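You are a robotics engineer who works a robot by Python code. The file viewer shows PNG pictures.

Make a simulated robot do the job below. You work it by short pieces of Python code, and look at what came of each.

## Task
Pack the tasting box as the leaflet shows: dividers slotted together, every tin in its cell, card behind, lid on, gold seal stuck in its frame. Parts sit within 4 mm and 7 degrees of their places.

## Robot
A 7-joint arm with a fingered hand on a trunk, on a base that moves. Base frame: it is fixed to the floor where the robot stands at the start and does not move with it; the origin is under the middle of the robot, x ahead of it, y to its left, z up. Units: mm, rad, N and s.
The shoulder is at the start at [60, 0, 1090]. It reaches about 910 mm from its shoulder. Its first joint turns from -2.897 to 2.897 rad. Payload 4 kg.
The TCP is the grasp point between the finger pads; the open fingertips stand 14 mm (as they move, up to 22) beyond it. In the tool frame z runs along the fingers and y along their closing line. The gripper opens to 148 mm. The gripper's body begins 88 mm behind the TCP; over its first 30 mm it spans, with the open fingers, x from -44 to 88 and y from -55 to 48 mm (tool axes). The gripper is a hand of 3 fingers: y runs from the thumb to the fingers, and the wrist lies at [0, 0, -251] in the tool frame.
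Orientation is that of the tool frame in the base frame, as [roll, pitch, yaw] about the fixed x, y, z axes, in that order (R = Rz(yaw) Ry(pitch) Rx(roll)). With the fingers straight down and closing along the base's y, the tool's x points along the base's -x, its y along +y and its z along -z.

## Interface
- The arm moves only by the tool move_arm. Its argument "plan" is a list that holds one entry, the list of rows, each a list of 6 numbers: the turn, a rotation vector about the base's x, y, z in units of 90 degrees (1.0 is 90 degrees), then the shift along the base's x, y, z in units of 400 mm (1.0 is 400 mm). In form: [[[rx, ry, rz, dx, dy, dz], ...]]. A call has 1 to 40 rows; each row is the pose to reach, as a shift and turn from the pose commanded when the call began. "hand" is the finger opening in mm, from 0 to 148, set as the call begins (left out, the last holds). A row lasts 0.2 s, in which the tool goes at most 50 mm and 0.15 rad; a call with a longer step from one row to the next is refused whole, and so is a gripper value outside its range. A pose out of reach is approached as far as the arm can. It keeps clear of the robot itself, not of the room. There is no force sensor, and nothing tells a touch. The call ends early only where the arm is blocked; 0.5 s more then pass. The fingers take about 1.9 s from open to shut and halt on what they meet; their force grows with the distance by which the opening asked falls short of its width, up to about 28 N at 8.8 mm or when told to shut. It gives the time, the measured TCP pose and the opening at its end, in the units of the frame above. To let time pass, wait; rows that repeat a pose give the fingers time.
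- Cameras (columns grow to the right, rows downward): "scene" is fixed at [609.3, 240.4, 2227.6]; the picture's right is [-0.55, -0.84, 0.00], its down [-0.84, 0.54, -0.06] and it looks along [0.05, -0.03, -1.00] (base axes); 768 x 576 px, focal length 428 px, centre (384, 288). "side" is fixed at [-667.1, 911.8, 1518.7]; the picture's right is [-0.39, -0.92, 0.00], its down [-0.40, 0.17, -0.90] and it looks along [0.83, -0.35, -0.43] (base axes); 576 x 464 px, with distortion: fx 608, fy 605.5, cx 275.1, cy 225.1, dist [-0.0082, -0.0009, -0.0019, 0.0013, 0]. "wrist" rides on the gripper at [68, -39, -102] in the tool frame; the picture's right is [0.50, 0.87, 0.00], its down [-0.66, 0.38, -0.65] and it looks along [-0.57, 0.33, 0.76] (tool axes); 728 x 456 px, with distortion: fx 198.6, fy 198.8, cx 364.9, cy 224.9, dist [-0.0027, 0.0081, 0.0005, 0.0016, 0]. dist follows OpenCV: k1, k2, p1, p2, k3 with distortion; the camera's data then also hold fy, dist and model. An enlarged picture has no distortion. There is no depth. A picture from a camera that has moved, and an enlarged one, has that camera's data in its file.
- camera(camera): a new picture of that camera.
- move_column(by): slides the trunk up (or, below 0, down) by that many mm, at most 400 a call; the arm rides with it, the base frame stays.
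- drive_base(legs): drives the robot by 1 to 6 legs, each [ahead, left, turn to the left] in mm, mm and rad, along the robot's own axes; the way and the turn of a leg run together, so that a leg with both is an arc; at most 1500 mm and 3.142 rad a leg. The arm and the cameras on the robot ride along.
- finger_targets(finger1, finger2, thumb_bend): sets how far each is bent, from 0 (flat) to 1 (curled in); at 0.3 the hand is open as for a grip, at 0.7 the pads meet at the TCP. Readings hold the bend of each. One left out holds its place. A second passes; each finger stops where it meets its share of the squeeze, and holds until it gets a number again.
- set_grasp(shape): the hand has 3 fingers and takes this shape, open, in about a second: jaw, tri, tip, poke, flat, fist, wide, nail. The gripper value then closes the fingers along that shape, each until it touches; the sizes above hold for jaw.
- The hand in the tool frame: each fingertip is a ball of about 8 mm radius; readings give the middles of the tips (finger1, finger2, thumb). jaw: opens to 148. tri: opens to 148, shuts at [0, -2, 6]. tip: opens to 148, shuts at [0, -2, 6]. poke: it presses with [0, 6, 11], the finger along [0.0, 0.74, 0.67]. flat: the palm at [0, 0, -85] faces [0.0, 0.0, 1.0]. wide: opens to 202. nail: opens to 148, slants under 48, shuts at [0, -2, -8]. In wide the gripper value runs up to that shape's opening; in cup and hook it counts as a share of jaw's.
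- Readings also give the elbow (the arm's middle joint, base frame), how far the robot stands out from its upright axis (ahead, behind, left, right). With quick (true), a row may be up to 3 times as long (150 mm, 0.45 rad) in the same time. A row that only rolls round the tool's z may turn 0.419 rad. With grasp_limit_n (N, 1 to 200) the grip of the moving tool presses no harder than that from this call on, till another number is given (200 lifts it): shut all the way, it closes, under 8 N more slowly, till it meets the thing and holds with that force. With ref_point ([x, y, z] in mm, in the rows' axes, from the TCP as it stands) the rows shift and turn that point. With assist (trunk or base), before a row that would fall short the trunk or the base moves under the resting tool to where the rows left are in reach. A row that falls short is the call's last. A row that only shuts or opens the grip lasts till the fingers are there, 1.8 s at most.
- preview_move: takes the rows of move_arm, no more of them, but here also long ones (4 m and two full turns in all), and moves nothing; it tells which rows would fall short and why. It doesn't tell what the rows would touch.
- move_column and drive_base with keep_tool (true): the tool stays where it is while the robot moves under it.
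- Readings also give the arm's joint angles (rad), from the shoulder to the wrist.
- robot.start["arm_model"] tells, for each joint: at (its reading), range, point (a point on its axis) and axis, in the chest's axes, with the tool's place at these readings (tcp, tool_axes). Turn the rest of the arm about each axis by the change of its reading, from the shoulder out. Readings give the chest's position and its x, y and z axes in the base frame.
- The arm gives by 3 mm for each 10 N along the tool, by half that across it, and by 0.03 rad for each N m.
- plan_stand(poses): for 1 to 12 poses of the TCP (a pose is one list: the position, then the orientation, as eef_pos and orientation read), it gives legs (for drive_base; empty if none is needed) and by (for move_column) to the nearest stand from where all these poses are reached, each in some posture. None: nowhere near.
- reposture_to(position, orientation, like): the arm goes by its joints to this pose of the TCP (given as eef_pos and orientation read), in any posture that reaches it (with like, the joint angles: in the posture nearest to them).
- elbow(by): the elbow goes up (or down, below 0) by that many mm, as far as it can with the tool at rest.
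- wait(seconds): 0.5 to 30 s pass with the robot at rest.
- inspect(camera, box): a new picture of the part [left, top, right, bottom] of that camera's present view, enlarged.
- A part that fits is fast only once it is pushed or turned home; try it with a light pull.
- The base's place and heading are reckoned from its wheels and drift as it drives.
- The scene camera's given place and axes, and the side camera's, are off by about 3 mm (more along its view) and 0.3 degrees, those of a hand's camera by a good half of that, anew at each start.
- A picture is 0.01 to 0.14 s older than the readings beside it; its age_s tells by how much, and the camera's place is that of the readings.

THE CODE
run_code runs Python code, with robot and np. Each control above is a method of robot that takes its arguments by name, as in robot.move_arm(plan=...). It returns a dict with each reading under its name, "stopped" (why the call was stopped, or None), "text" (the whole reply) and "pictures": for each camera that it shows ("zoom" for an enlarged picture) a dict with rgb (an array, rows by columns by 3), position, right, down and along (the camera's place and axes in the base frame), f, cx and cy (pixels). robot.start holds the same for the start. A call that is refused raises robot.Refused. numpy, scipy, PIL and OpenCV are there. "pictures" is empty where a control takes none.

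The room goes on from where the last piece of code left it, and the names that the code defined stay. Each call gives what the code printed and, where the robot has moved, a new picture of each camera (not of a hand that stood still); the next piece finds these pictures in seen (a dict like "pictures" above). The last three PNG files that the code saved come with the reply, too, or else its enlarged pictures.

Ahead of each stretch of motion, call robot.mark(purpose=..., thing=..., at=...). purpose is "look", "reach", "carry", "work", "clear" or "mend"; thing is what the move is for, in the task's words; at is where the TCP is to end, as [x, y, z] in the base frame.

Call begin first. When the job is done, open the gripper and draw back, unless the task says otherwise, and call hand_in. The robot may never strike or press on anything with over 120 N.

Request:
begin()

```text
The code runs in /workdir/runs/start0.
time: 0.0
eef_pos: [383.1, -103.2, 1136.0]
orientation: [3.141, -0.001, -3.14]
opening: 148.1
shape: jaw
bend: [0.3, 0.3, 0.3]
fingertips: [[70.5, 41.2, 5.7], [-71.1, 41.3, 5.7], [0.5, -81.7, 6.2]]
joint angles: [-0.049, -0.066, -0.339, 1.874, -0.023, 1.33, -1.855]
elbow: [73.4, -12.3, 1429.9]
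trunk travel left (down, up): [-525.0, 65.0]
robot x, y, heading: [1.1, 0.1, 0.003]
stands out: [465.0, 285.0, 337.0, 261.0]
chest position: [0.1, 0.3, 1089.2]
chest axes: [[1.0, 0.0, 0.0], [0.0, 1.0, 0.0], [0.0, 0.0, 1.0]]
at 0 s; pictures: scene, wrist, side
```

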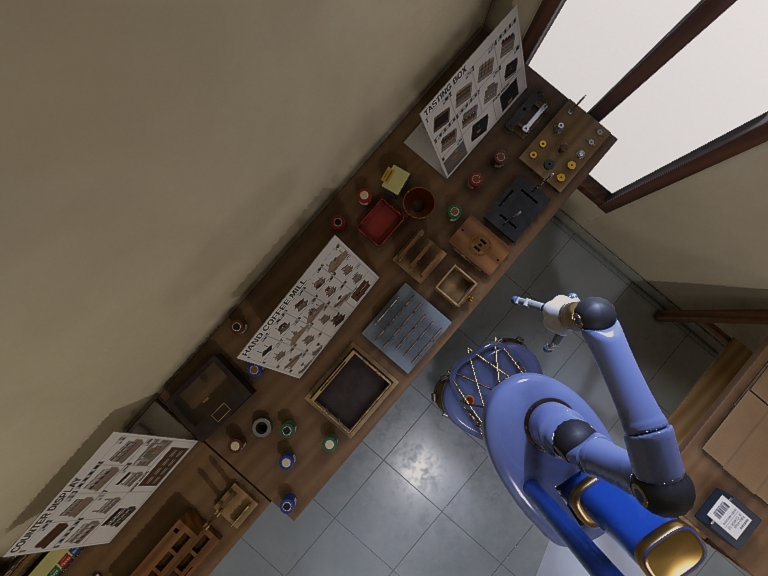

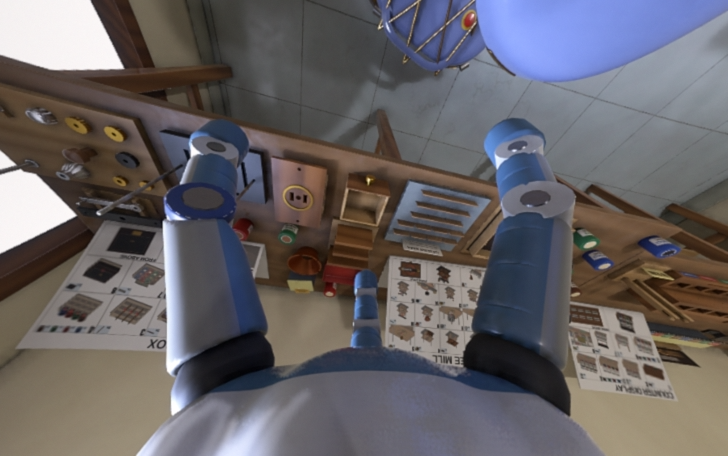

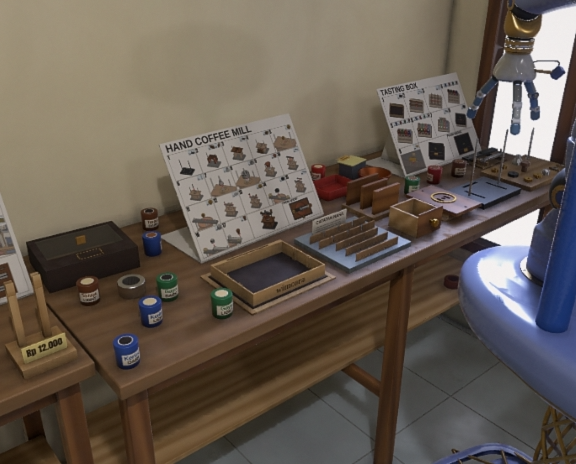

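```python
print(robot.start.keys())
print(robot.start['arm_model'])
from PIL import Image
def sv(p,name):
    Image.fromarray(np.asarray(p['rgb']).astype(np.uint8)).save(name)
def ins(cam,box,name=None):
    r=robot.inspect(camera=cam,box=box)
    p=r['pictures']['zoom']
    if name: sv(p,name)
    return p
z=ins('side',[370,65,490,180],'a.png')
z2=ins('scene',[410,0,540,185],'b.png')
z3=ins('wrist',[10,215,175,360],'c.png')
print(z['rgb'].shape, {k:v for k,v in z.items() if k!='rgb'})
```

```text
dict_keys(['stopped', 'text', 'time', 'eef_pos', 'orientation', 'opening', 'shape', 'bend', 'fingertips', 'joint angles', 'elbow', 'trunk travel left (down, up)', 'robot x, y, heading', 'stands out', 'chest position', 'chest axes', 'pictures', 'arm_model'])
{'at': [-0.04922, -0.06597, -0.33912, 1.87396, -0.02251, 1.33012, -1.85476], 'range': [[-2.86234, 2.86234], [-1.46608, 2.05949], [-2.56563, 2.56563], [0.03491, 2.56563], [-2.86234, 2.86234], [-2.00713, 2.00713], [-3.00197, 3.00197]], 'point': [[60.0, 0.0, -161.7], [60.0, 0.0, 0.2], [53.3, -0.4, 101.0], [72.7, -11.6, 338.3], [177.3, -43.0, 349.1], [382.3, -102.8, 296.6], [382.3, -102.8, 226.6]], 'axis': [[0.0, 0.0, -1.0], [-0.0491, 0.9988, 0.0], [-0.0659, -0.0033, 0.9978], [0.2852, 0.9582, 0.022], [0.9322, -0.272, -0.2385], [0.2801, 0.96, 0.0001], [-0.0001, 0.0001, -1.0]], 'slides': [False, False, False, False, False, False, False], 'tcp': [382.3, -102.8, 46.0], 'tool_axes': [[-1.0, -0.0001, 0.0001], [-0.0001, 1.0, 0.0001], [-0.0001, 0.0001, -1.0]]}
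(461, 576, 3) {'position': array([-667.1,  911.8, 1518.7]), 'right': array([-0.3884, -0.9215,  0.    ]), 'down': array([-0.3975,  0.1675, -0.9022]), 'along': array([ 0.8314, -0.3504, -0.4313]), 'f': 2426.8, 'cx': -329.7, 'cy': 640.9, 'age_s': 0.07}
at 0 s; pictures: a.png, b.png, c.png
```

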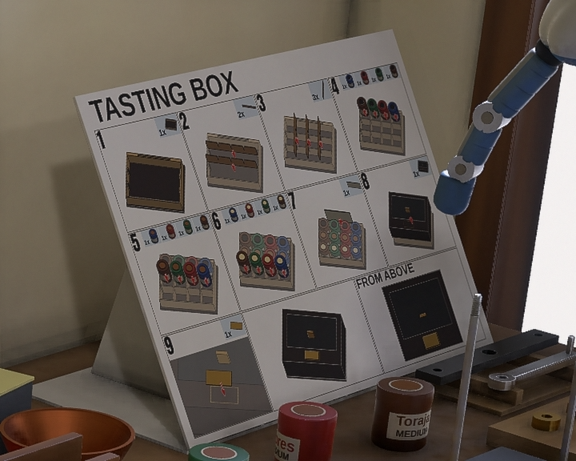

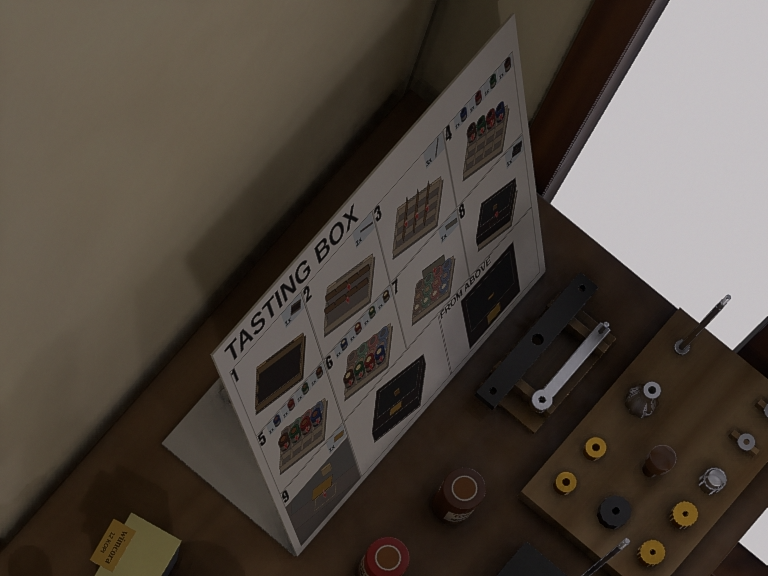

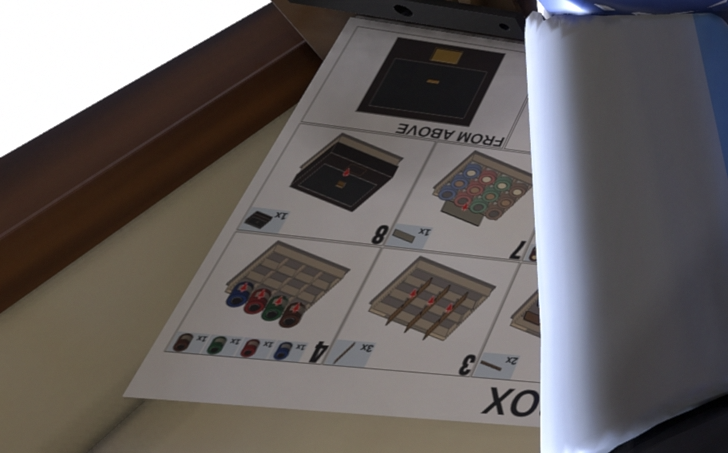

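```python
z=ins('side',[380,85,428,123],'a.png')
z=ins('side',[420,72,468,110],'b.png')
z=ins('side',[388,108,436,146],'c.png')
print(z['f'])
```

```text
7296.3
at 0 s; pictures: a.png, b.png, c.png
```

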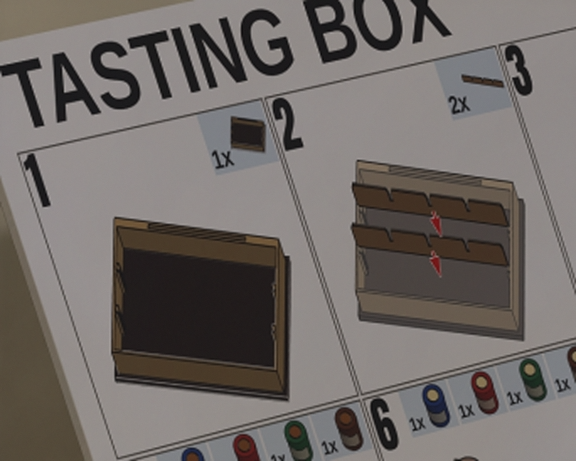

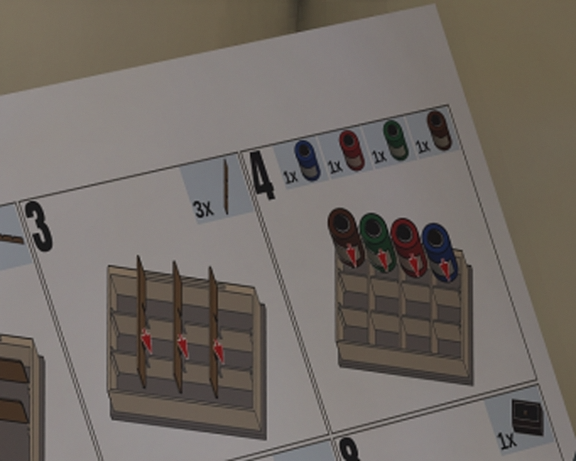

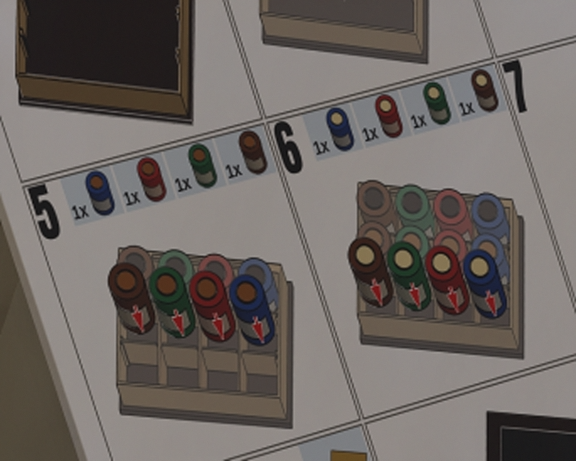

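```python
z=ins('side',[428,100,476,138],'a.png')
z=ins('side',[400,135,448,178],'b.png')
z=ins('side',[436,125,484,163],'c.png')
```

```text
at 0 s; pictures: a.png, b.png, c.png
```

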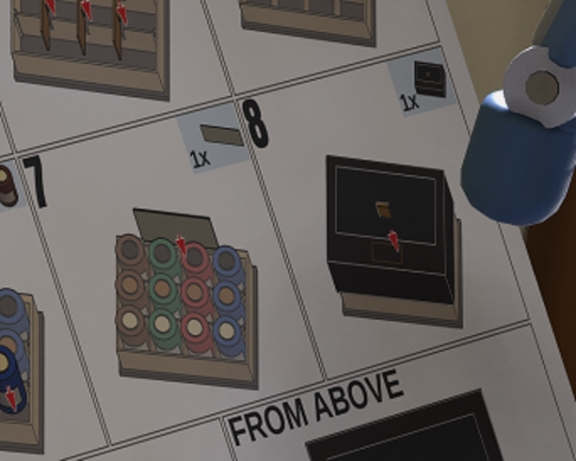

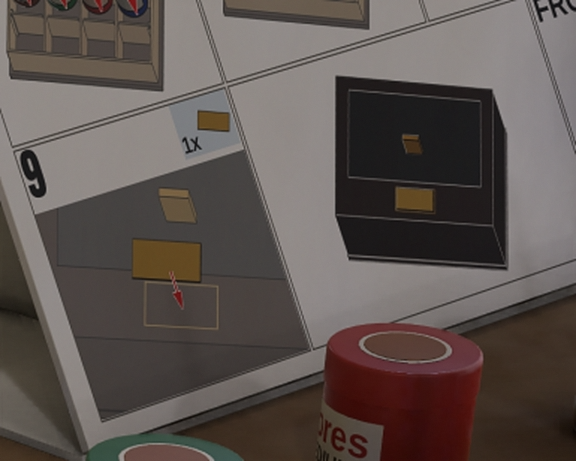

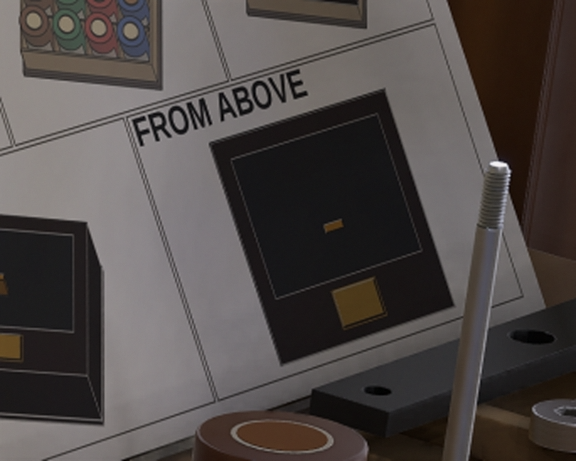

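```python
z=ins('side',[195,225,345,325],'a.png')
z=ins('side',[290,195,415,280],'b.png')
z=ins('side',[20,195,200,380],'c.png')
```

```text
at 0 s; pictures: a.png, b.png, c.png
```

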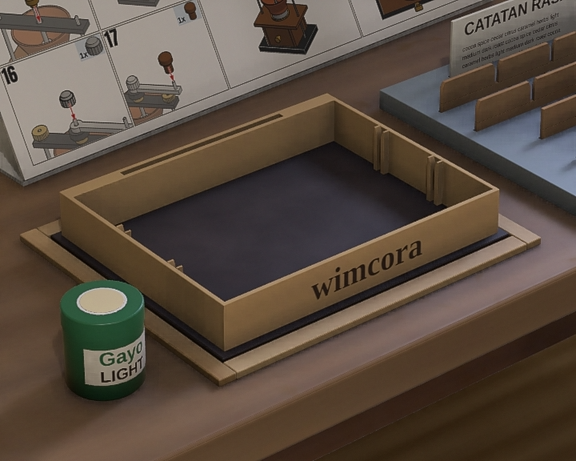

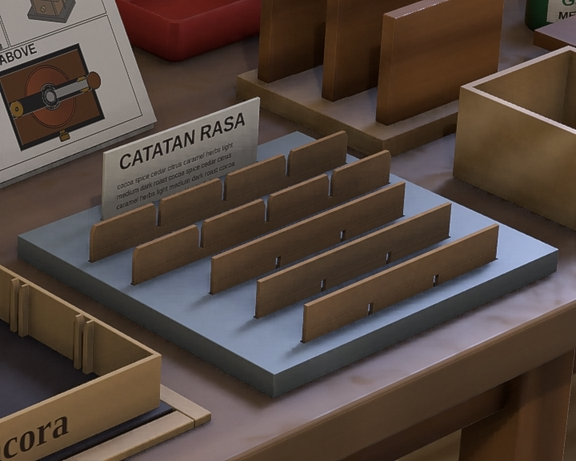

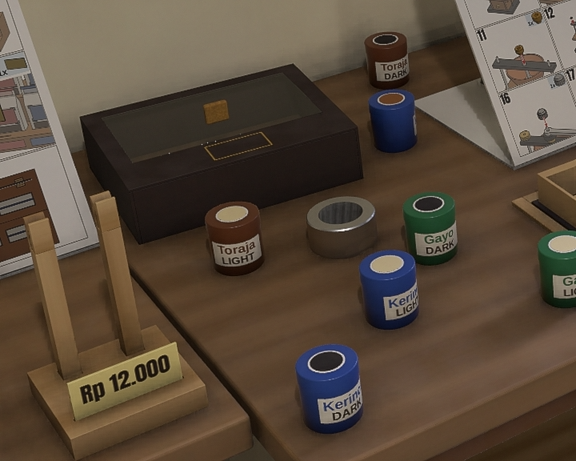

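```python
z=ins('scene',[295,275,465,445],'a.png')
z=ins('scene',[160,310,350,520],'b.png')
z=ins('scene',[320,140,520,290],'c.png')
```

```text
at 0 s; pictures: a.png, b.png, c.png
```

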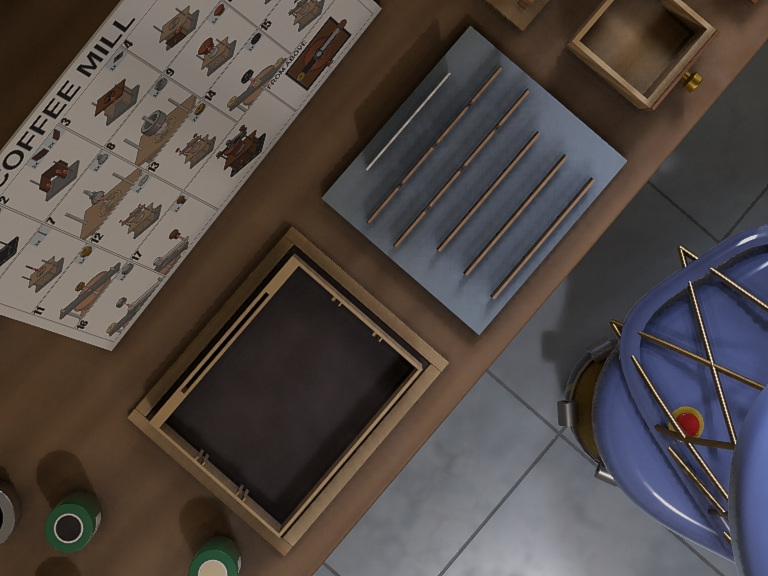

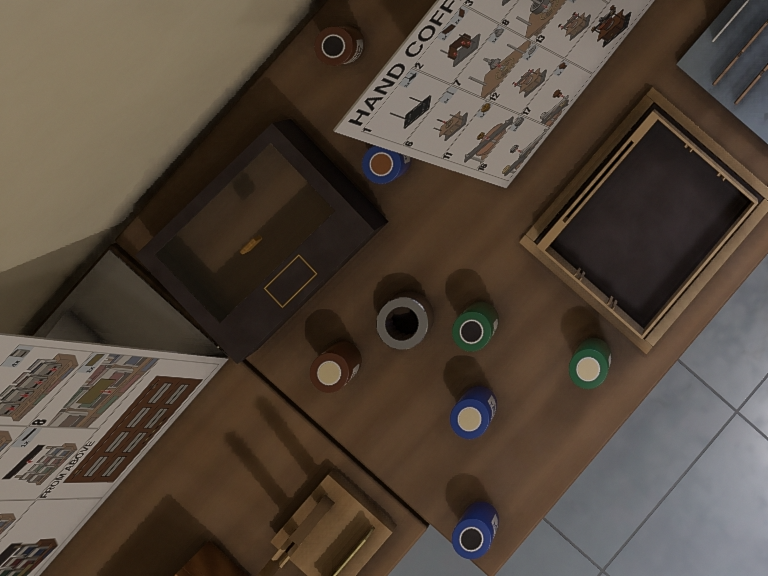

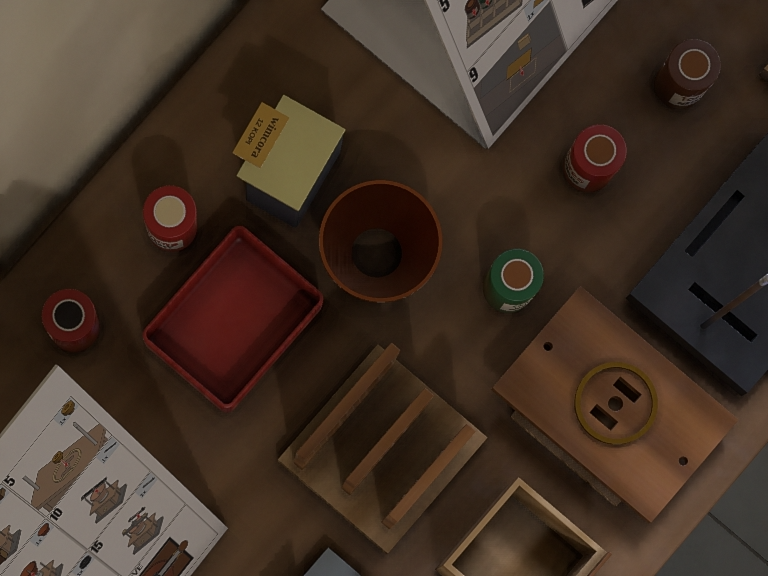

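```python
import cv2
S0=robot.start['pictures']
for k,p in S0.items(): print(k,{a:b for a,b in p.items() if a!='rgb'})
z=ins('side',[305,145,385,205],'a.png')
z=ins('scene',[372,158,420,200],'b.png')
z=ins('wrist',[270,230,350,300],'c.png')
```

```text
scene {'position': array([ 609.3,  240.4, 2227.6]), 'right': array([-0.5454, -0.8381,  0.    ]), 'down': array([-0.8364,  0.5443, -0.0636]), 'along': array([ 0.0533, -0.0347, -0.998 ]), 'f': 428.4, 'cx': 384.0, 'cy': 288.0, 'age_s': 0.085}
wrist {'position': array([ 314.3, -139.8, 1237. ]), 'right': array([-0.5007,  0.8657, -0.0015]), 'down': array([0.6536, 0.3791, 0.655 ]), 'along': array([ 0.5675,  0.3269, -0.7556]), 'f': 198.6, 'cx': 364.9, 'cy': 224.9, 'fy': 198.8, 'dist': array([-0.0027,  0.0081,  0.0005,  0.0016,  0.    ]), 'model': 'radial', 'age_s': 0.031}
side {'position': array([-667.1,  911.8, 1518.7]), 'right': array([-0.3884, -0.9215,  0.    ]), 'down': array([-0.3975,  0.1675, -0.9022]), 'along': array([ 0.8314, -0.3504, -0.4313]), 'f': 608.0, 'cx': 275.1, 'cy': 225.1, 'fy': 605.5, 'dist': array([-0.0082, -0.0009, -0.0019,  0.0013,  0.    ]), 'model': 'radial', 'age_s': 0.07}
at 0 s; pictures: a.png, b.png, c.png
```

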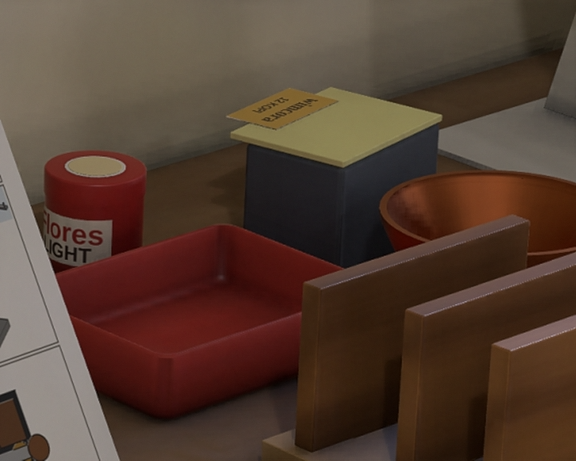

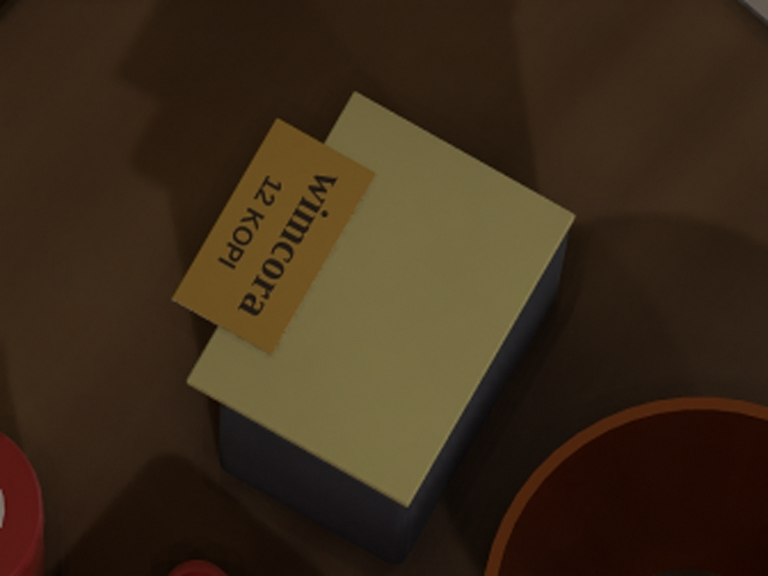

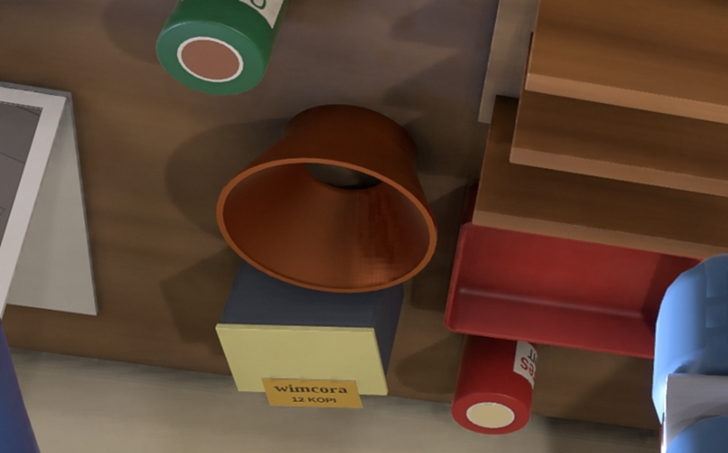

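```python
from scipy.spatial.transform import Rotation as Rot
from scipy.optimize import least_squares
import pickle, os
np.set_printoptions(precision=2,suppress=True,linewidth=150)
def camR(p): return np.array([p['right'],p['down'],p['along']],float)
def Kmat(p): return np.array([[p['f'],0,p['cx']],[0,p.get('fy',p['f']),p['cy']],[0,0,1]],float)
def ray(p,uv):
    uv=np.array(uv,float).reshape(-1,1,2)
    d=p.get('dist',None)
    n=cv2.undistortPoints(uv,Kmat(p),None if d is None else np.array(d,float)).reshape(-1,2)
    v=np.c_[n,np.ones(len(n))]@camR(p)
    v/=np.linalg.norm(v,axis=1)[:,None]
    return v[0] if len(v)==1 else v
def proj(p,X):
    X=np.array(X,float); one=X.ndim==1
    Xc=(X.reshape(-1,3)-p['position'])@camR(p).T
    d=p.get('dist',None)
    uv,_=cv2.projectPoints(Xc.reshape(-1,1,3),np.zeros(3),np.zeros(3),Kmat(p),None if d is None else np.array(d,float))
    uv=uv.reshape(-1,2)
    return uv[0] if one else uv
def onz(p,uv,z):
    r=ray(p,uv); o=np.array(p['position'])
    if r.ndim==1: return o+r*(z-o[2])/r[2]
    return o+r*((z-o[2])/r[:,2])[:,None]
def tri(obs):
    A=np.zeros((3,3));b=np.zeros(3)
    for p,uv in obs:
        r=ray(p,uv);M=np.eye(3)-np.outer(r,r);A+=M;b+=M@p['position']
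    X=np.linalg.solve(A,b)
    e=[np.linalg.norm(np.cross(X-p['position'],ray(p,uv))) for p,uv in obs]
    return X,np.array(e)
def bright(p,g=0.6):
    a=np.asarray(p['rgb']).astype(float)/255
    return (255*np.clip(a**g,0,1)).astype(np.uint8)
def svb(p,name,g=0.6,up=1):
    a=bright(p,g)
    if up!=1: a=cv2.resize(a,None,fx=up,fy=up,interpolation=cv2.INTER_CUBIC)
    Image.fromarray(a).save(name)
P={}
P['box_sc']=ins('scene',[290,342,418,438]); svb(P['box_sc'],'a.png')
P['box_sdL']=ins('side',[198,245,294,322]); svb(P['box_sdL'],'b.png',0.8)
P['box_sdR']=ins('side',[245,228,341,305]); svb(P['box_sdR'],'c.png',0.8)
```

```text
at 0 s; pictures: a.png, b.png, c.png
```

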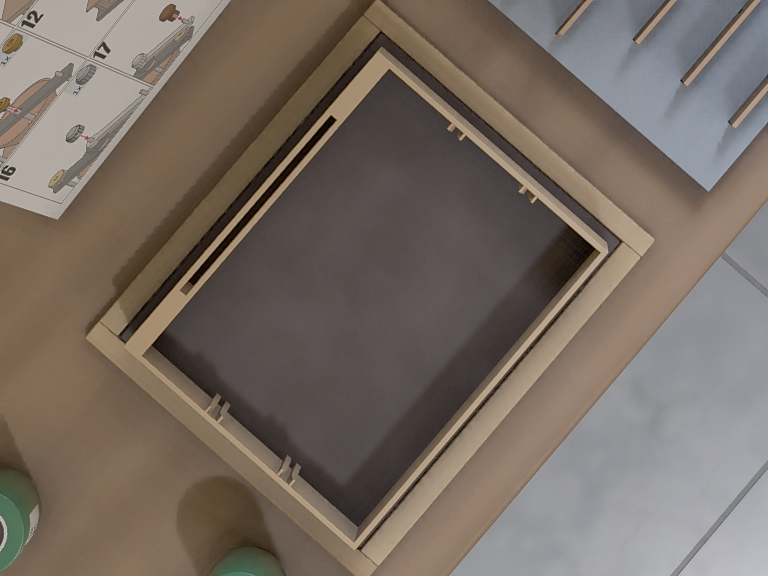

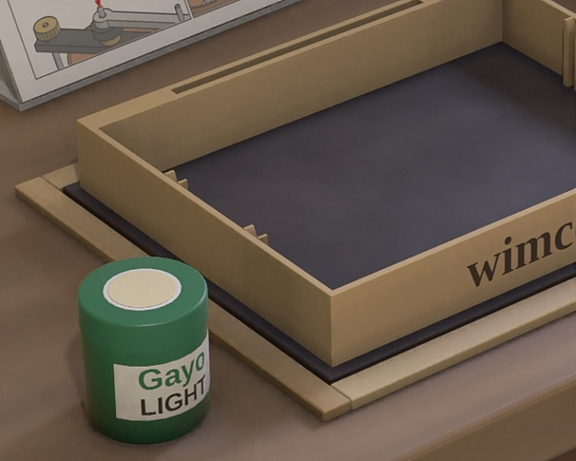

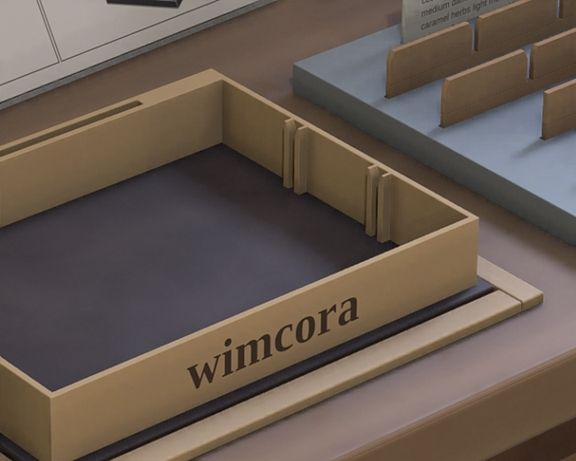

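```python
a,L,R_=P['box_sc'],P['box_sdL'],P['box_sdR']
for n,o in dict(BL=[(a,(125,347)),(L,(77,120))],FL=[(a,(358,541)),(L,(331,295))],FL2=[(a,(358,541)),(R_,(51,397))],BR=[(a,(382,48)),(R_,(212,69))],FR=[(a,(609,246)),(R_,(479,217))],
   fBL=[(a,(86,337)),(L,(15,186))],fFR=[(a,(654,240)),(R_,(543,294))],floorBR=[(a,(390,69)),(R_,(222,143))]).items():
    print(n,*tri(o))
P['st_sc']=ins('scene',[345,278,473,374]); svb(P['st_sc'],'a.png')
P['st_sdL']=ins('side',[290,200,386,277]); svb(P['st_sdL'],'b.png',0.8)
P['st_sdR']=ins('side',[320,198,416,275]); svb(P['st_sdR'],'c.png',0.8)
```

```text
BL [509.52 579.99 837.87] [3.69 3.69]
FL [356.57 532.78 835.52] [2.22 2.22]
FL2 [356.53 532.76 835.4 ] [2.27 2.27]
BR [567.83 380.59 836.41] [2.9 2.9]
FR [412.95 335.65 835.95] [3.19 3.19]
fBL [523.37 602.5  806.33] [3.89 3.89]
fFR [397.68 315.02 805.22] [3.67 3.67]
floorBR [554.16 384.05 809.18] [4.95 4.95]
at 0 s; pictures: a.png, b.png, c.png
```

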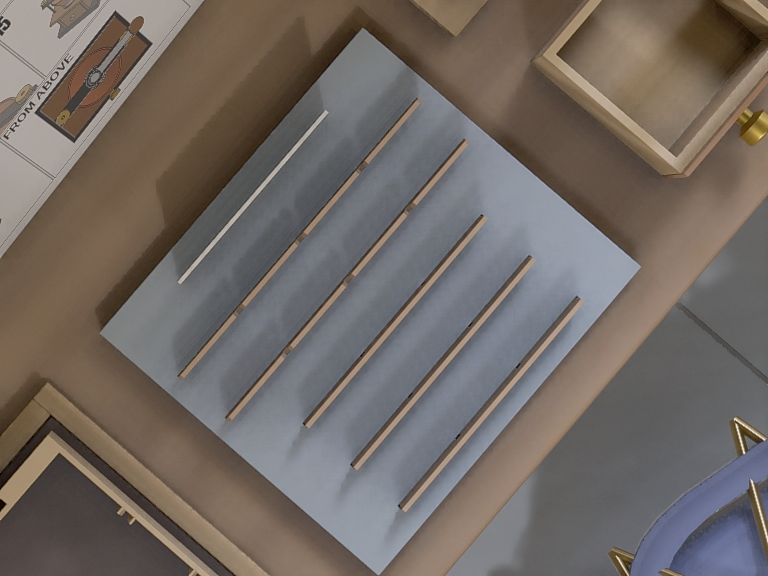

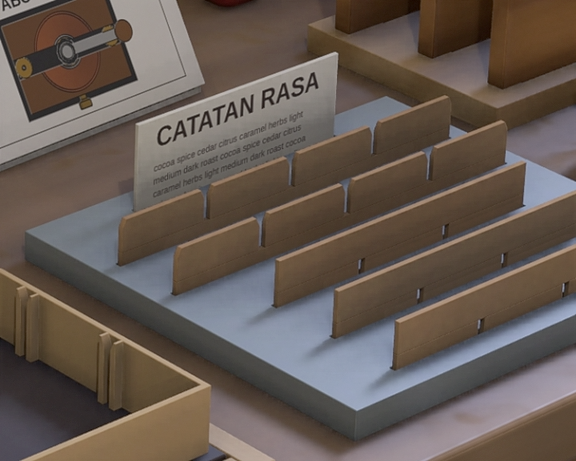

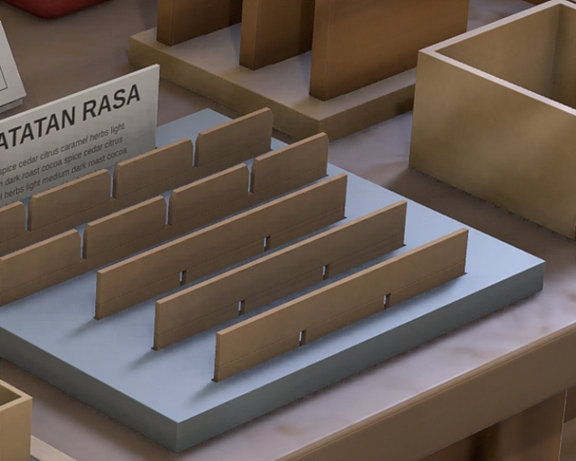

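```python
P['hand_sd']=ins('side',[455,20,576,140]); svb(P['hand_sd'],'a.png',0.8)
P['hand_sc']=ins('scene',[500,280,604,358]); svb(P['hand_sc'],'b.png',0.7)
def ortho(p,c,ex,ey,w,h,res,g=0.6):
    # image with columns along ex, rows along ey, centred at c
    nx,ny=int(w/res),int(h/res)
    i,j=np.meshgrid(np.arange(nx),np.arange(ny))
    X=np.array(c)+((i-nx/2)*res)[...,None]*np.array(ex)+((j-ny/2)*res)[...,None]*np.array(ey)
    uv=proj(p,X.reshape(-1,3)).reshape(ny,nx,2).astype(np.float32)
    return cv2.remap(bright(p,g),uv[...,0],uv[...,1],cv2.INTER_CUBIC)
full=ins('scene',[150,0,630,540]); print(full['rgb'].shape, full['f'])
im=ortho(S0['scene'],[550,250,800],[0,-1,0],[-1,0,0],1800,1100,1.5)
for y in range(-600,1200,100):
    c=int(600-(y-250)/1.5); cv2.line(im,(c,0),(c,im.shape[0]),(255,255,0),1) if y%200==0 else None; cv2.putText(im,str(y),(c,12),0,0.4,(255,255,255))
for x in range(0,1100,100):
    r=int(im.shape[0]/2-(x-550)/1.5); cv2.line(im,(0,r),(im.shape[1],r),(255,255,0),1) if x%200==0 else None; cv2.putText(im,str(x),(0,r),0,0.4,(255,255,255))
Image.fromarray(im).save('c.png')
```

```text
(576, 768, 3) 457.0
at 0 s; pictures: a.png, b.png, c.png
```

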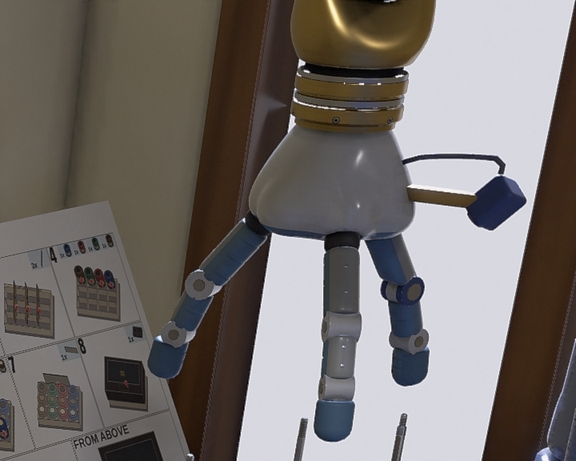

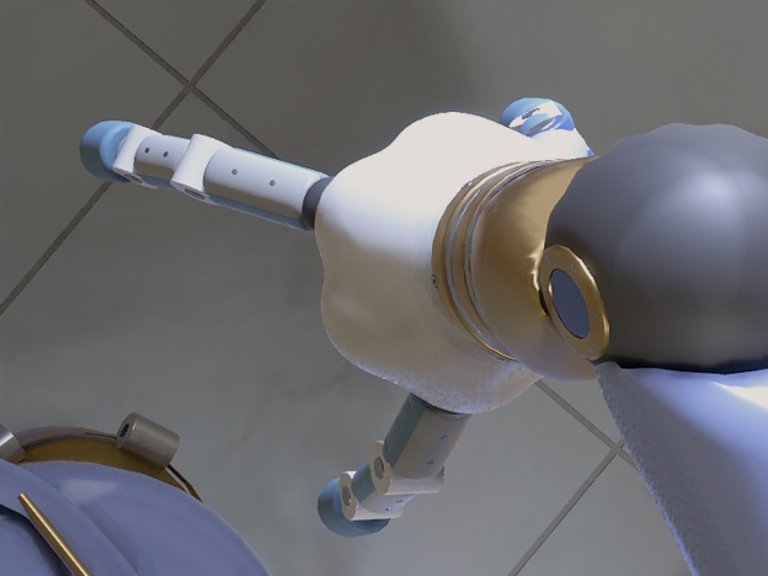

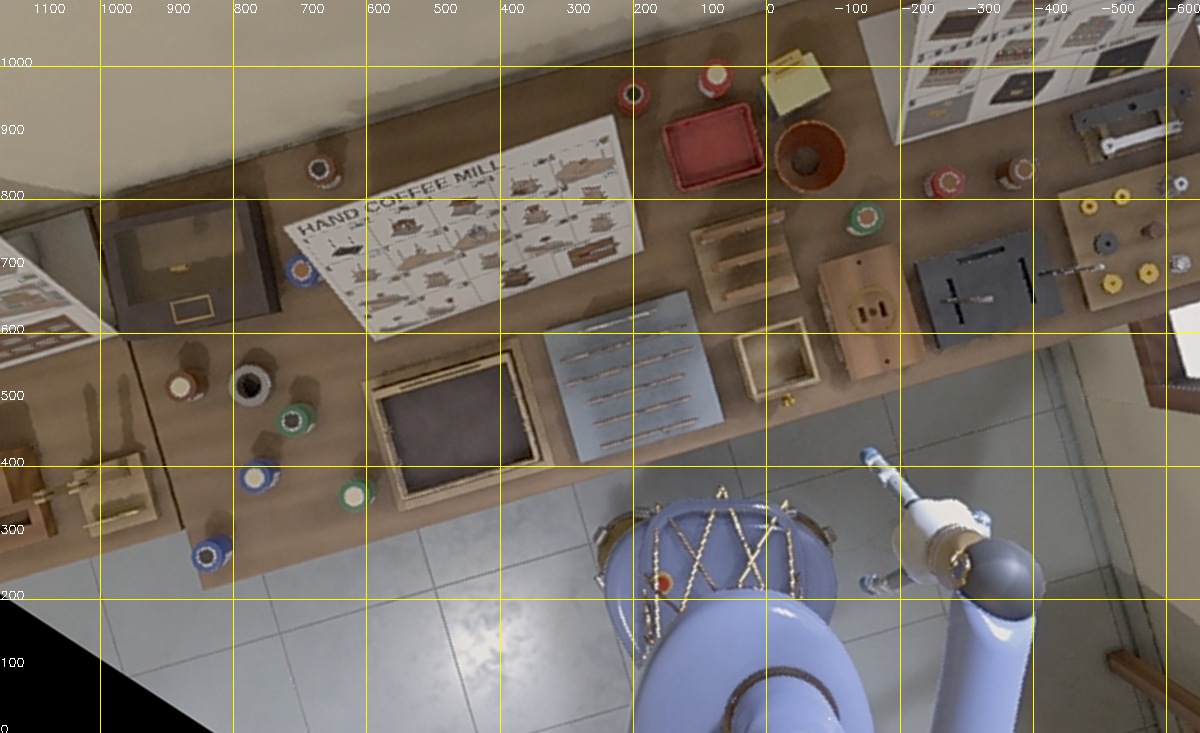

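```python
import time
FULL={'scene':(768,576),'side':(576,464),'wrist':(728,456)}
def zoom_at(cam,X,base=None,k=6):
    p=base if base is not None else S0[cam]
    u,v=proj(p,X); W,H=FULL[cam]; w,h=W/k,H/k
    l=int(round(min(max(u-w/2,0),W-w))); t=int(round(min(max(v-h/2,0),H-h)))
    return ins(cam,[l,t,int(l+w),int(t+h)])
def crop(p,X,r=60,up=2,g=0.6):
    u,v=proj(p,X); u0,v0=int(round(u))-r,int(round(v))-r
    a=bright(p,g); a=cv2.copyMakeBorder(a,200,200,200,200,cv2.BORDER_CONSTANT)
    c=a[v0+200:v0+200+2*r,u0+200:u0+200+2*r]
    return cv2.resize(c,None,fx=up,fy=up,interpolation=cv2.INTER_CUBIC),(u0,v0)
tin_px={'brD':(237.5,326.5),'blM':(253,369.5),'brL':(234,445.5),'grD':(286,430),'blL':(285,462.5),'grL':(329,444),'blD':(286,506),
        'rdD':(338,222),'rdL':(364,195),'grM':(454.5,211.5),'rdM':(476,179),'brM':(501,157)}
t0=time.time()
T0={k:onz(S0['scene'],v,848) for k,v in tin_px.items()}
TZ={}
for k,X in T0.items():
    TZ[k]=dict(sc=zoom_at('scene',X),sd=zoom_at('side',X))
print(time.time()-t0)
for nm,c in (('a.png','sc'),('b.png','sd')):
    tiles=[]
    for k,X in T0.items():
        t,o=crop(TZ[k][c],X,r=70 if c=='sc' else 110,up=2 if c=='sc' else 1.25)
        t=np.ascontiguousarray(t); cv2.putText(t,k,(2,14),0,0.5,(255,255,0)); tiles.append(t)
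    Image.fromarray(np.vstack([np.hstack(tiles[i*4:i*4+4]) for i in range(3)])).save(nm)
for k,X in T0.items(): print(k,X)
```

```text
23.151375770568848
brD [835.6  653.88 848.  ]
blM [692.56 684.47 848.  ]
brL [523.89 860.19 848.  ]
grD [475.04 697.21 848.  ]
blL [391.9  753.33 848.  ]
grL [364.43 606.66 848.  ]
blD [277.84 821.5  848.  ]
rdD [945.36 200.52 848.  ]
rdL [974.22  80.97 848.  ]
grM [ 767.17 -136.88  848.  ]
rdM [ 818.64 -255.86  848.  ]
brM [ 835.03 -365.88  848.  ]
at 0 s; pictures: a.png, b.png
```

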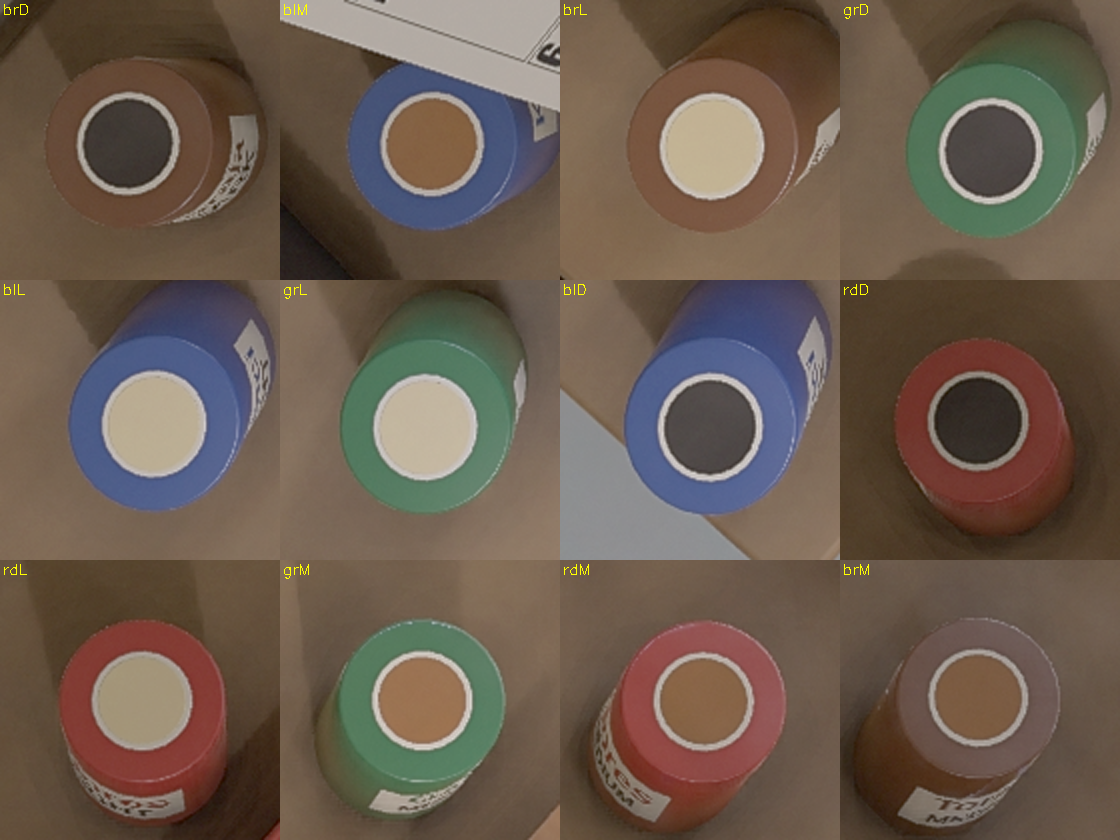

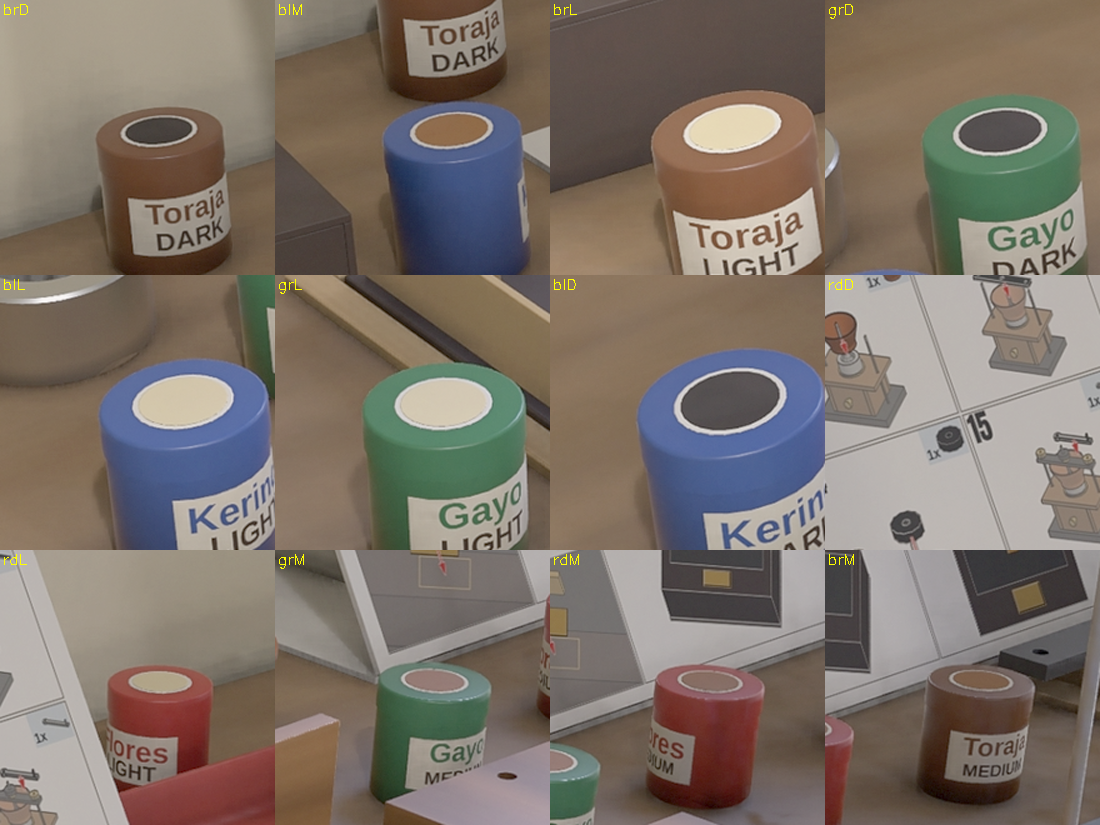

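```python
from scipy.ndimage import map_coordinates, gaussian_filter1d
def ringfit(p,uv,z=850,R=13.0,n=72,it=2,span=2.5):
    # fits the white ring's outer edge on a horizontal plane; returns pixel of the centre, radius (mm at that z), rms
    img=np.asarray(p['rgb']).astype(float).min(axis=2)
    C=onz(p,uv,z)
    for _ in range(it):
        th=np.linspace(0,2*np.pi,n,endpoint=False); rr=np.arange(R-span,R+span,0.05)
        X=C+np.stack([np.cos(th)[:,None]*rr,np.sin(th)[:,None]*rr,0*th[:,None]*rr],-1)
        q=proj(p,X.reshape(-1,3))
        v=map_coordinates(img,[q[:,1],q[:,0]],order=3,mode='nearest').reshape(n,-1)
        g=gaussian_filter1d(v,3,axis=1,order=1)
        r=rr[np.argmin(g,axis=1)]
        pts=np.c_[C[0]+r*np.cos(th),C[1]+r*np.sin(th)]
        s=least_squares(lambda x:np.hypot(pts[:,0]-x[0],pts[:,1]-x[1])-x[2],[C[0],C[1],R],loss='soft_l1',f_scale=0.2)
        C=np.array([s.x[0],s.x[1],z]); R=s.x[2]; span=min(span,1.5)
    return proj(p,C),R,np.median(np.abs(s.fun))
sc_c=dict(brD=(128,143),blM=(152,143),brL=(153,146),grD=(151,151),blL=(154,144),grL=(145,147),blD=(150,147),rdD=(138,141),rdL=(142,141),grM=(142,140),rdM=(143,141),brM=(138,137))
sd_c=dict(brD=(159,131),blM=(177,130),brL=(182,128),grD=(175,131),blL=(183,125),grL=(168,127),blD=(180,126),rdL=(160,131),grM=(158,130),rdM=(159,131),brM=(156,131))
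OBS={}
for k,X in T0.items():
    OBS[k]=[]
    for c,d,r,up,cam in (('sc',sc_c,70,2,'scene'),('sd',sd_c,110,1.25,'side')):
        if k not in d: continue
        _,o=crop(TZ[k][c],X,r=r,up=up)
        uv,R,e=ringfit(TZ[k][c],np.array(o)+np.array(d[k])/up,R=13.7,span=2)
        OBS[k].append((cam,TZ[k][c],uv)); print(k,c,uv,round(R,2),round(e,2),end=' | ')
    if len(OBS[k])>1: print(*tri([(p,u) for _,p,u in OBS[k]]))
    else: print()
tiles=[]
for k,X in T0.items():
    TZ[k]['wr']=zoom_at('wrist',X)
    t,o=crop(TZ[k]['wr'],X,r=70,up=2);t=np.ascontiguousarray(t); cv2.putText(t,k,(2,14),0,0.5,(255,255,0)); tiles.append(t)
Image.fromarray(np.vstack([np.hstack(tiles[i*4:i*4+4]) for i in range(3)])).save('a.png')
```

```text
brD sc [374.66 292.35] 13.62 0.05 | brD sd [305.69 226.2 ] 13.65 0.14 | [834.39 650.93 852.48] [4.79 4.79]
blM sc [389.64 292.57] 13.65 0.05 | blM sd [319.8  225.77] 13.62 0.06 | [688.5  676.49 852.42] [4.44 4.44]
brL sc [389.5  293.71] 13.62 0.05 | brL sd [324.51 221.32] 13.56 0.05 | [520.41 851.87 852.52] [4.29 4.29]
grD sc [388.96 293.09] 13.59 0.05 | grD sd [314.8  227.75] 13.53 0.05 | [470.65 691.03 852.41] [3.92 3.92]
blL sc [390.61 292.51] 13.61 0.05 | blL sd [322.03 222.79] 13.56 0.04 | [389.   745.3  852.32] [3.85 3.85]
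grL sc [386.2  291.19] 13.59 0.05 | grL sd [314.37 222.28] 13.55 0.05 | [361.94 602.05 852.19] [3.55 3.55]
blD sc [388.66 291.13] 13.61 0.05 | blD sd [319.85 223.28] 13.54 0.04 | [275.41 814.72 852.33] [3.6 3.6]
rdD sc [382.61 287.99] 13.62 0.05 | 
rdL sc [384.58 288.01] 13.64 0.05 | rdL sd [306.75 228.24] 13.72 0.15 | [970.92  77.17 851.72] [4.51 4.51]
grM sc [387.73 284.85] 13.59 0.05 | grM sd [303.26 227.13] 13.84 0.26 | [ 764.52 -139.89  851.32] [4.09 4.09]
rdM sc [385.38 288.32] 13.61 0.05 | rdM sd [305.6  223.63] 13.88 0.31 | [ 815.42 -258.88  851.22] [4.18 4.18]
brM sc [382.72 286.36] 13.57 0.05 | brM sd [302.49 227.89] 13.91 0.3 | [ 833.43 -368.15  851.17] [4.23 4.23]
at 0 s; pictures: a.png
```

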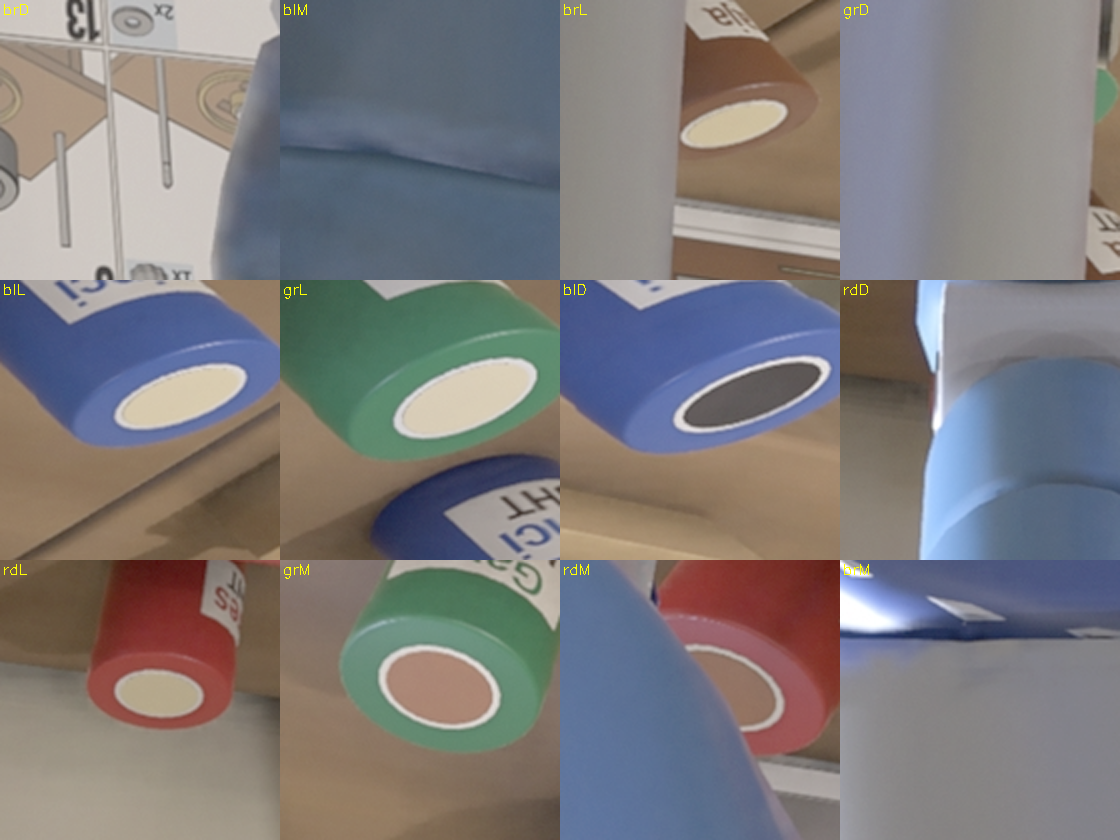

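```python
wr_c=dict(brL=(174,124),blL=(180,117),grL=(185,118),blD=(192,114),rdL=(159,133),grM=(159,127))
for k,c in wr_c.items():
    _,o=crop(TZ[k]['wr'],T0[k],r=70,up=2)
    uv,R,e=ringfit(TZ[k]['wr'],np.array(o)+np.array(c)/2,R=13.7,span=2)
    OBS[k]=[x for x in OBS[k] if x[0]!='wrist']+[('wrist',TZ[k]['wr'],uv)]; print(k,uv,R,e)
OBS['bBL']=[('scene',a,(125,347)),('side',L,(77,120))]
OBS['bFL']=[('scene',a,(358,541)),('side',L,(331,295))]
OBS['bBR']=[('scene',a,(382,48)),('side',R_,(212,69))]
OBS['bFR']=[('scene',a,(609,246)),('side',R_,(479,217))]
def adj(p,x):
    q=dict(p); dR=Rot.from_rotvec(x[3:6]).as_matrix()
    q['position']=np.array(p['position'])+x[:3]
    for n in ('right','down','along'): q[n]=dR@np.array(p[n])
    return q
cams=['scene','side','wrist']; keys=list(OBS)
X0=np.array([tri([(p,u) for _,p,u in OBS[k]])[0] if len(OBS[k])>1 else T0[k] for k in keys])
def res(x):
    r=[]; X=x[19:].reshape(-1,3)
    for i,c in enumerate(cams):
        sp,sr=(1.7,0.003) if c=='wrist' else (3.5,0.005)
        r+=list(x[6*i:6*i+3]/sp)+list(x[6*i+3:6*i+6]/sr)
    for j,k in enumerate(keys):
        for c,p,u in OBS[k]:
            i=cams.index(c); r+=list((proj(adj(p,x[6*i:6*i+6]),X[j])-u)/(0.4 if k in T0 else 1.5))
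        if k in T0: r.append((X[j,2]-x[18])/0.05)
    return np.array(r)
s=least_squares(res,np.r_[np.zeros(18),850,X0.ravel()],x_scale='jac')
print(s.cost,len(s.fun)); print(s.x[:18].reshape(3,6)*[1,1,1,57.3,57.3,57.3], s.x[18])
cov=np.linalg.inv(s.jac.T@s.jac); sd=np.sqrt(np.diag(cov))
for j,k in enumerate(keys): print(k,s.x[19+3*j:22+3*j],sd[19+3*j:22+3*j])
CAL={c:s.x[6*i:6*i+6] for i,c in enumerate(cams)}
TIN={k:s.x[19+3*j:22+3*j].copy() for j,k in enumerate(keys) if k in T0}
BOXC={k:s.x[19+3*j:22+3*j].copy() for j,k in enumerate(keys) if k not in T0}
print(np.round(s.fun,1))
```

```text
brL [391.28 217.71] 13.745962107209978 0.19684204181295062
blL [395.52 214.09] 13.666796961790672 0.10952327276397078
grL [397.84 211.96] 13.625174503780308 0.10011349326032004
blD [406.16 211.08] 13.67016443787438 0.1520119130379971
rdL [375.02 221.45] 13.77410702259499 0.09955475093153687
grM [374.32 221.43] 13.586872924104421 0.04999704447624875
10.251508884394363 104
[[-1.54  1.37 -5.66 -0.09  0.17 -0.07]
 [-3.89  1.34  0.89  0.13  0.01  0.15]
 [ 1.28 -0.64  1.13  0.02  0.04 -0.19]] 850.4308344125602
brD [830.29 653.2  850.43] [2.39 2.23 1.97]
blM [684.72 678.63 850.43] [2.2  2.15 1.97]
brL [516.92 853.89 850.43] [2.19 2.32 1.97]
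grD [467.32 692.98 850.44] [2.   2.04 1.97]
blL [385.71 747.17 850.43] [1.99 2.09 1.97]
grL [358.73 603.9  850.43] [1.84 1.87 1.97]
blD [272.2  816.58 850.43] [2.02 2.18 1.97]
rdD [938.06 200.21 850.43] [2.37 1.94 1.97]
rdL [966.07  80.55 850.43] [2.42 1.96 1.97]
grM [ 760.12 -136.11  850.43] [2.09 1.83 1.97]
rdM [ 810.79 -254.64  850.43] [2.23 1.99 1.97]
brM [ 828.68 -363.49  850.43] [2.32 2.12 1.97]
bBL [506.08 582.07 836.16] [2.06 1.96 2.12]
bFL [353.6  535.09 833.95] [1.92 1.84 2.11]
bBR [564.31 383.07 834.98] [2.01 1.8  2.14]
bFR [409.67 337.87 834.62] [1.84 1.68 2.12]
[-0.4  0.4 -1.6 -0.3  0.6 -0.2 -1.1  0.4  0.3  0.5  0.   0.5  0.8 -0.4  0.7  0.1  0.2 -1.1  0.1 -0.  -0.1 -0.  -0.  -0.  -0.   0.   0.1  0.  -0.
 -0.1 -0.1 -0.3  0.2 -0.3 -0.1  0.  -0.4 -0.1  0.5  0.2  0.5 -0.1 -0.3 -0.2  0.1  0.  -0.   0.4 -0.1 -0.1  0.4 -0.   0.5  0.   0.1  0.4 -0.  -0.3
 -0.1 -0.1 -0.1  0.  -0.   0.  -0.3 -0.   0.2 -0.1  0.1 -0.2  0.   0.2  0.2 -0.3 -0.  -0.2  0.  -0.   0.1  0.1 -0.1 -0.1 -0.   0.   0.  -0.  -0.
 -0.  -0.3  0.1  0.2  0.  -2.1  0.3  1.4  0.2 -1.4  0.2  1.1  0.1 -0.4  0.   0.3  0. ]
at 0 s; pictures: none, as the robot has not moved
```

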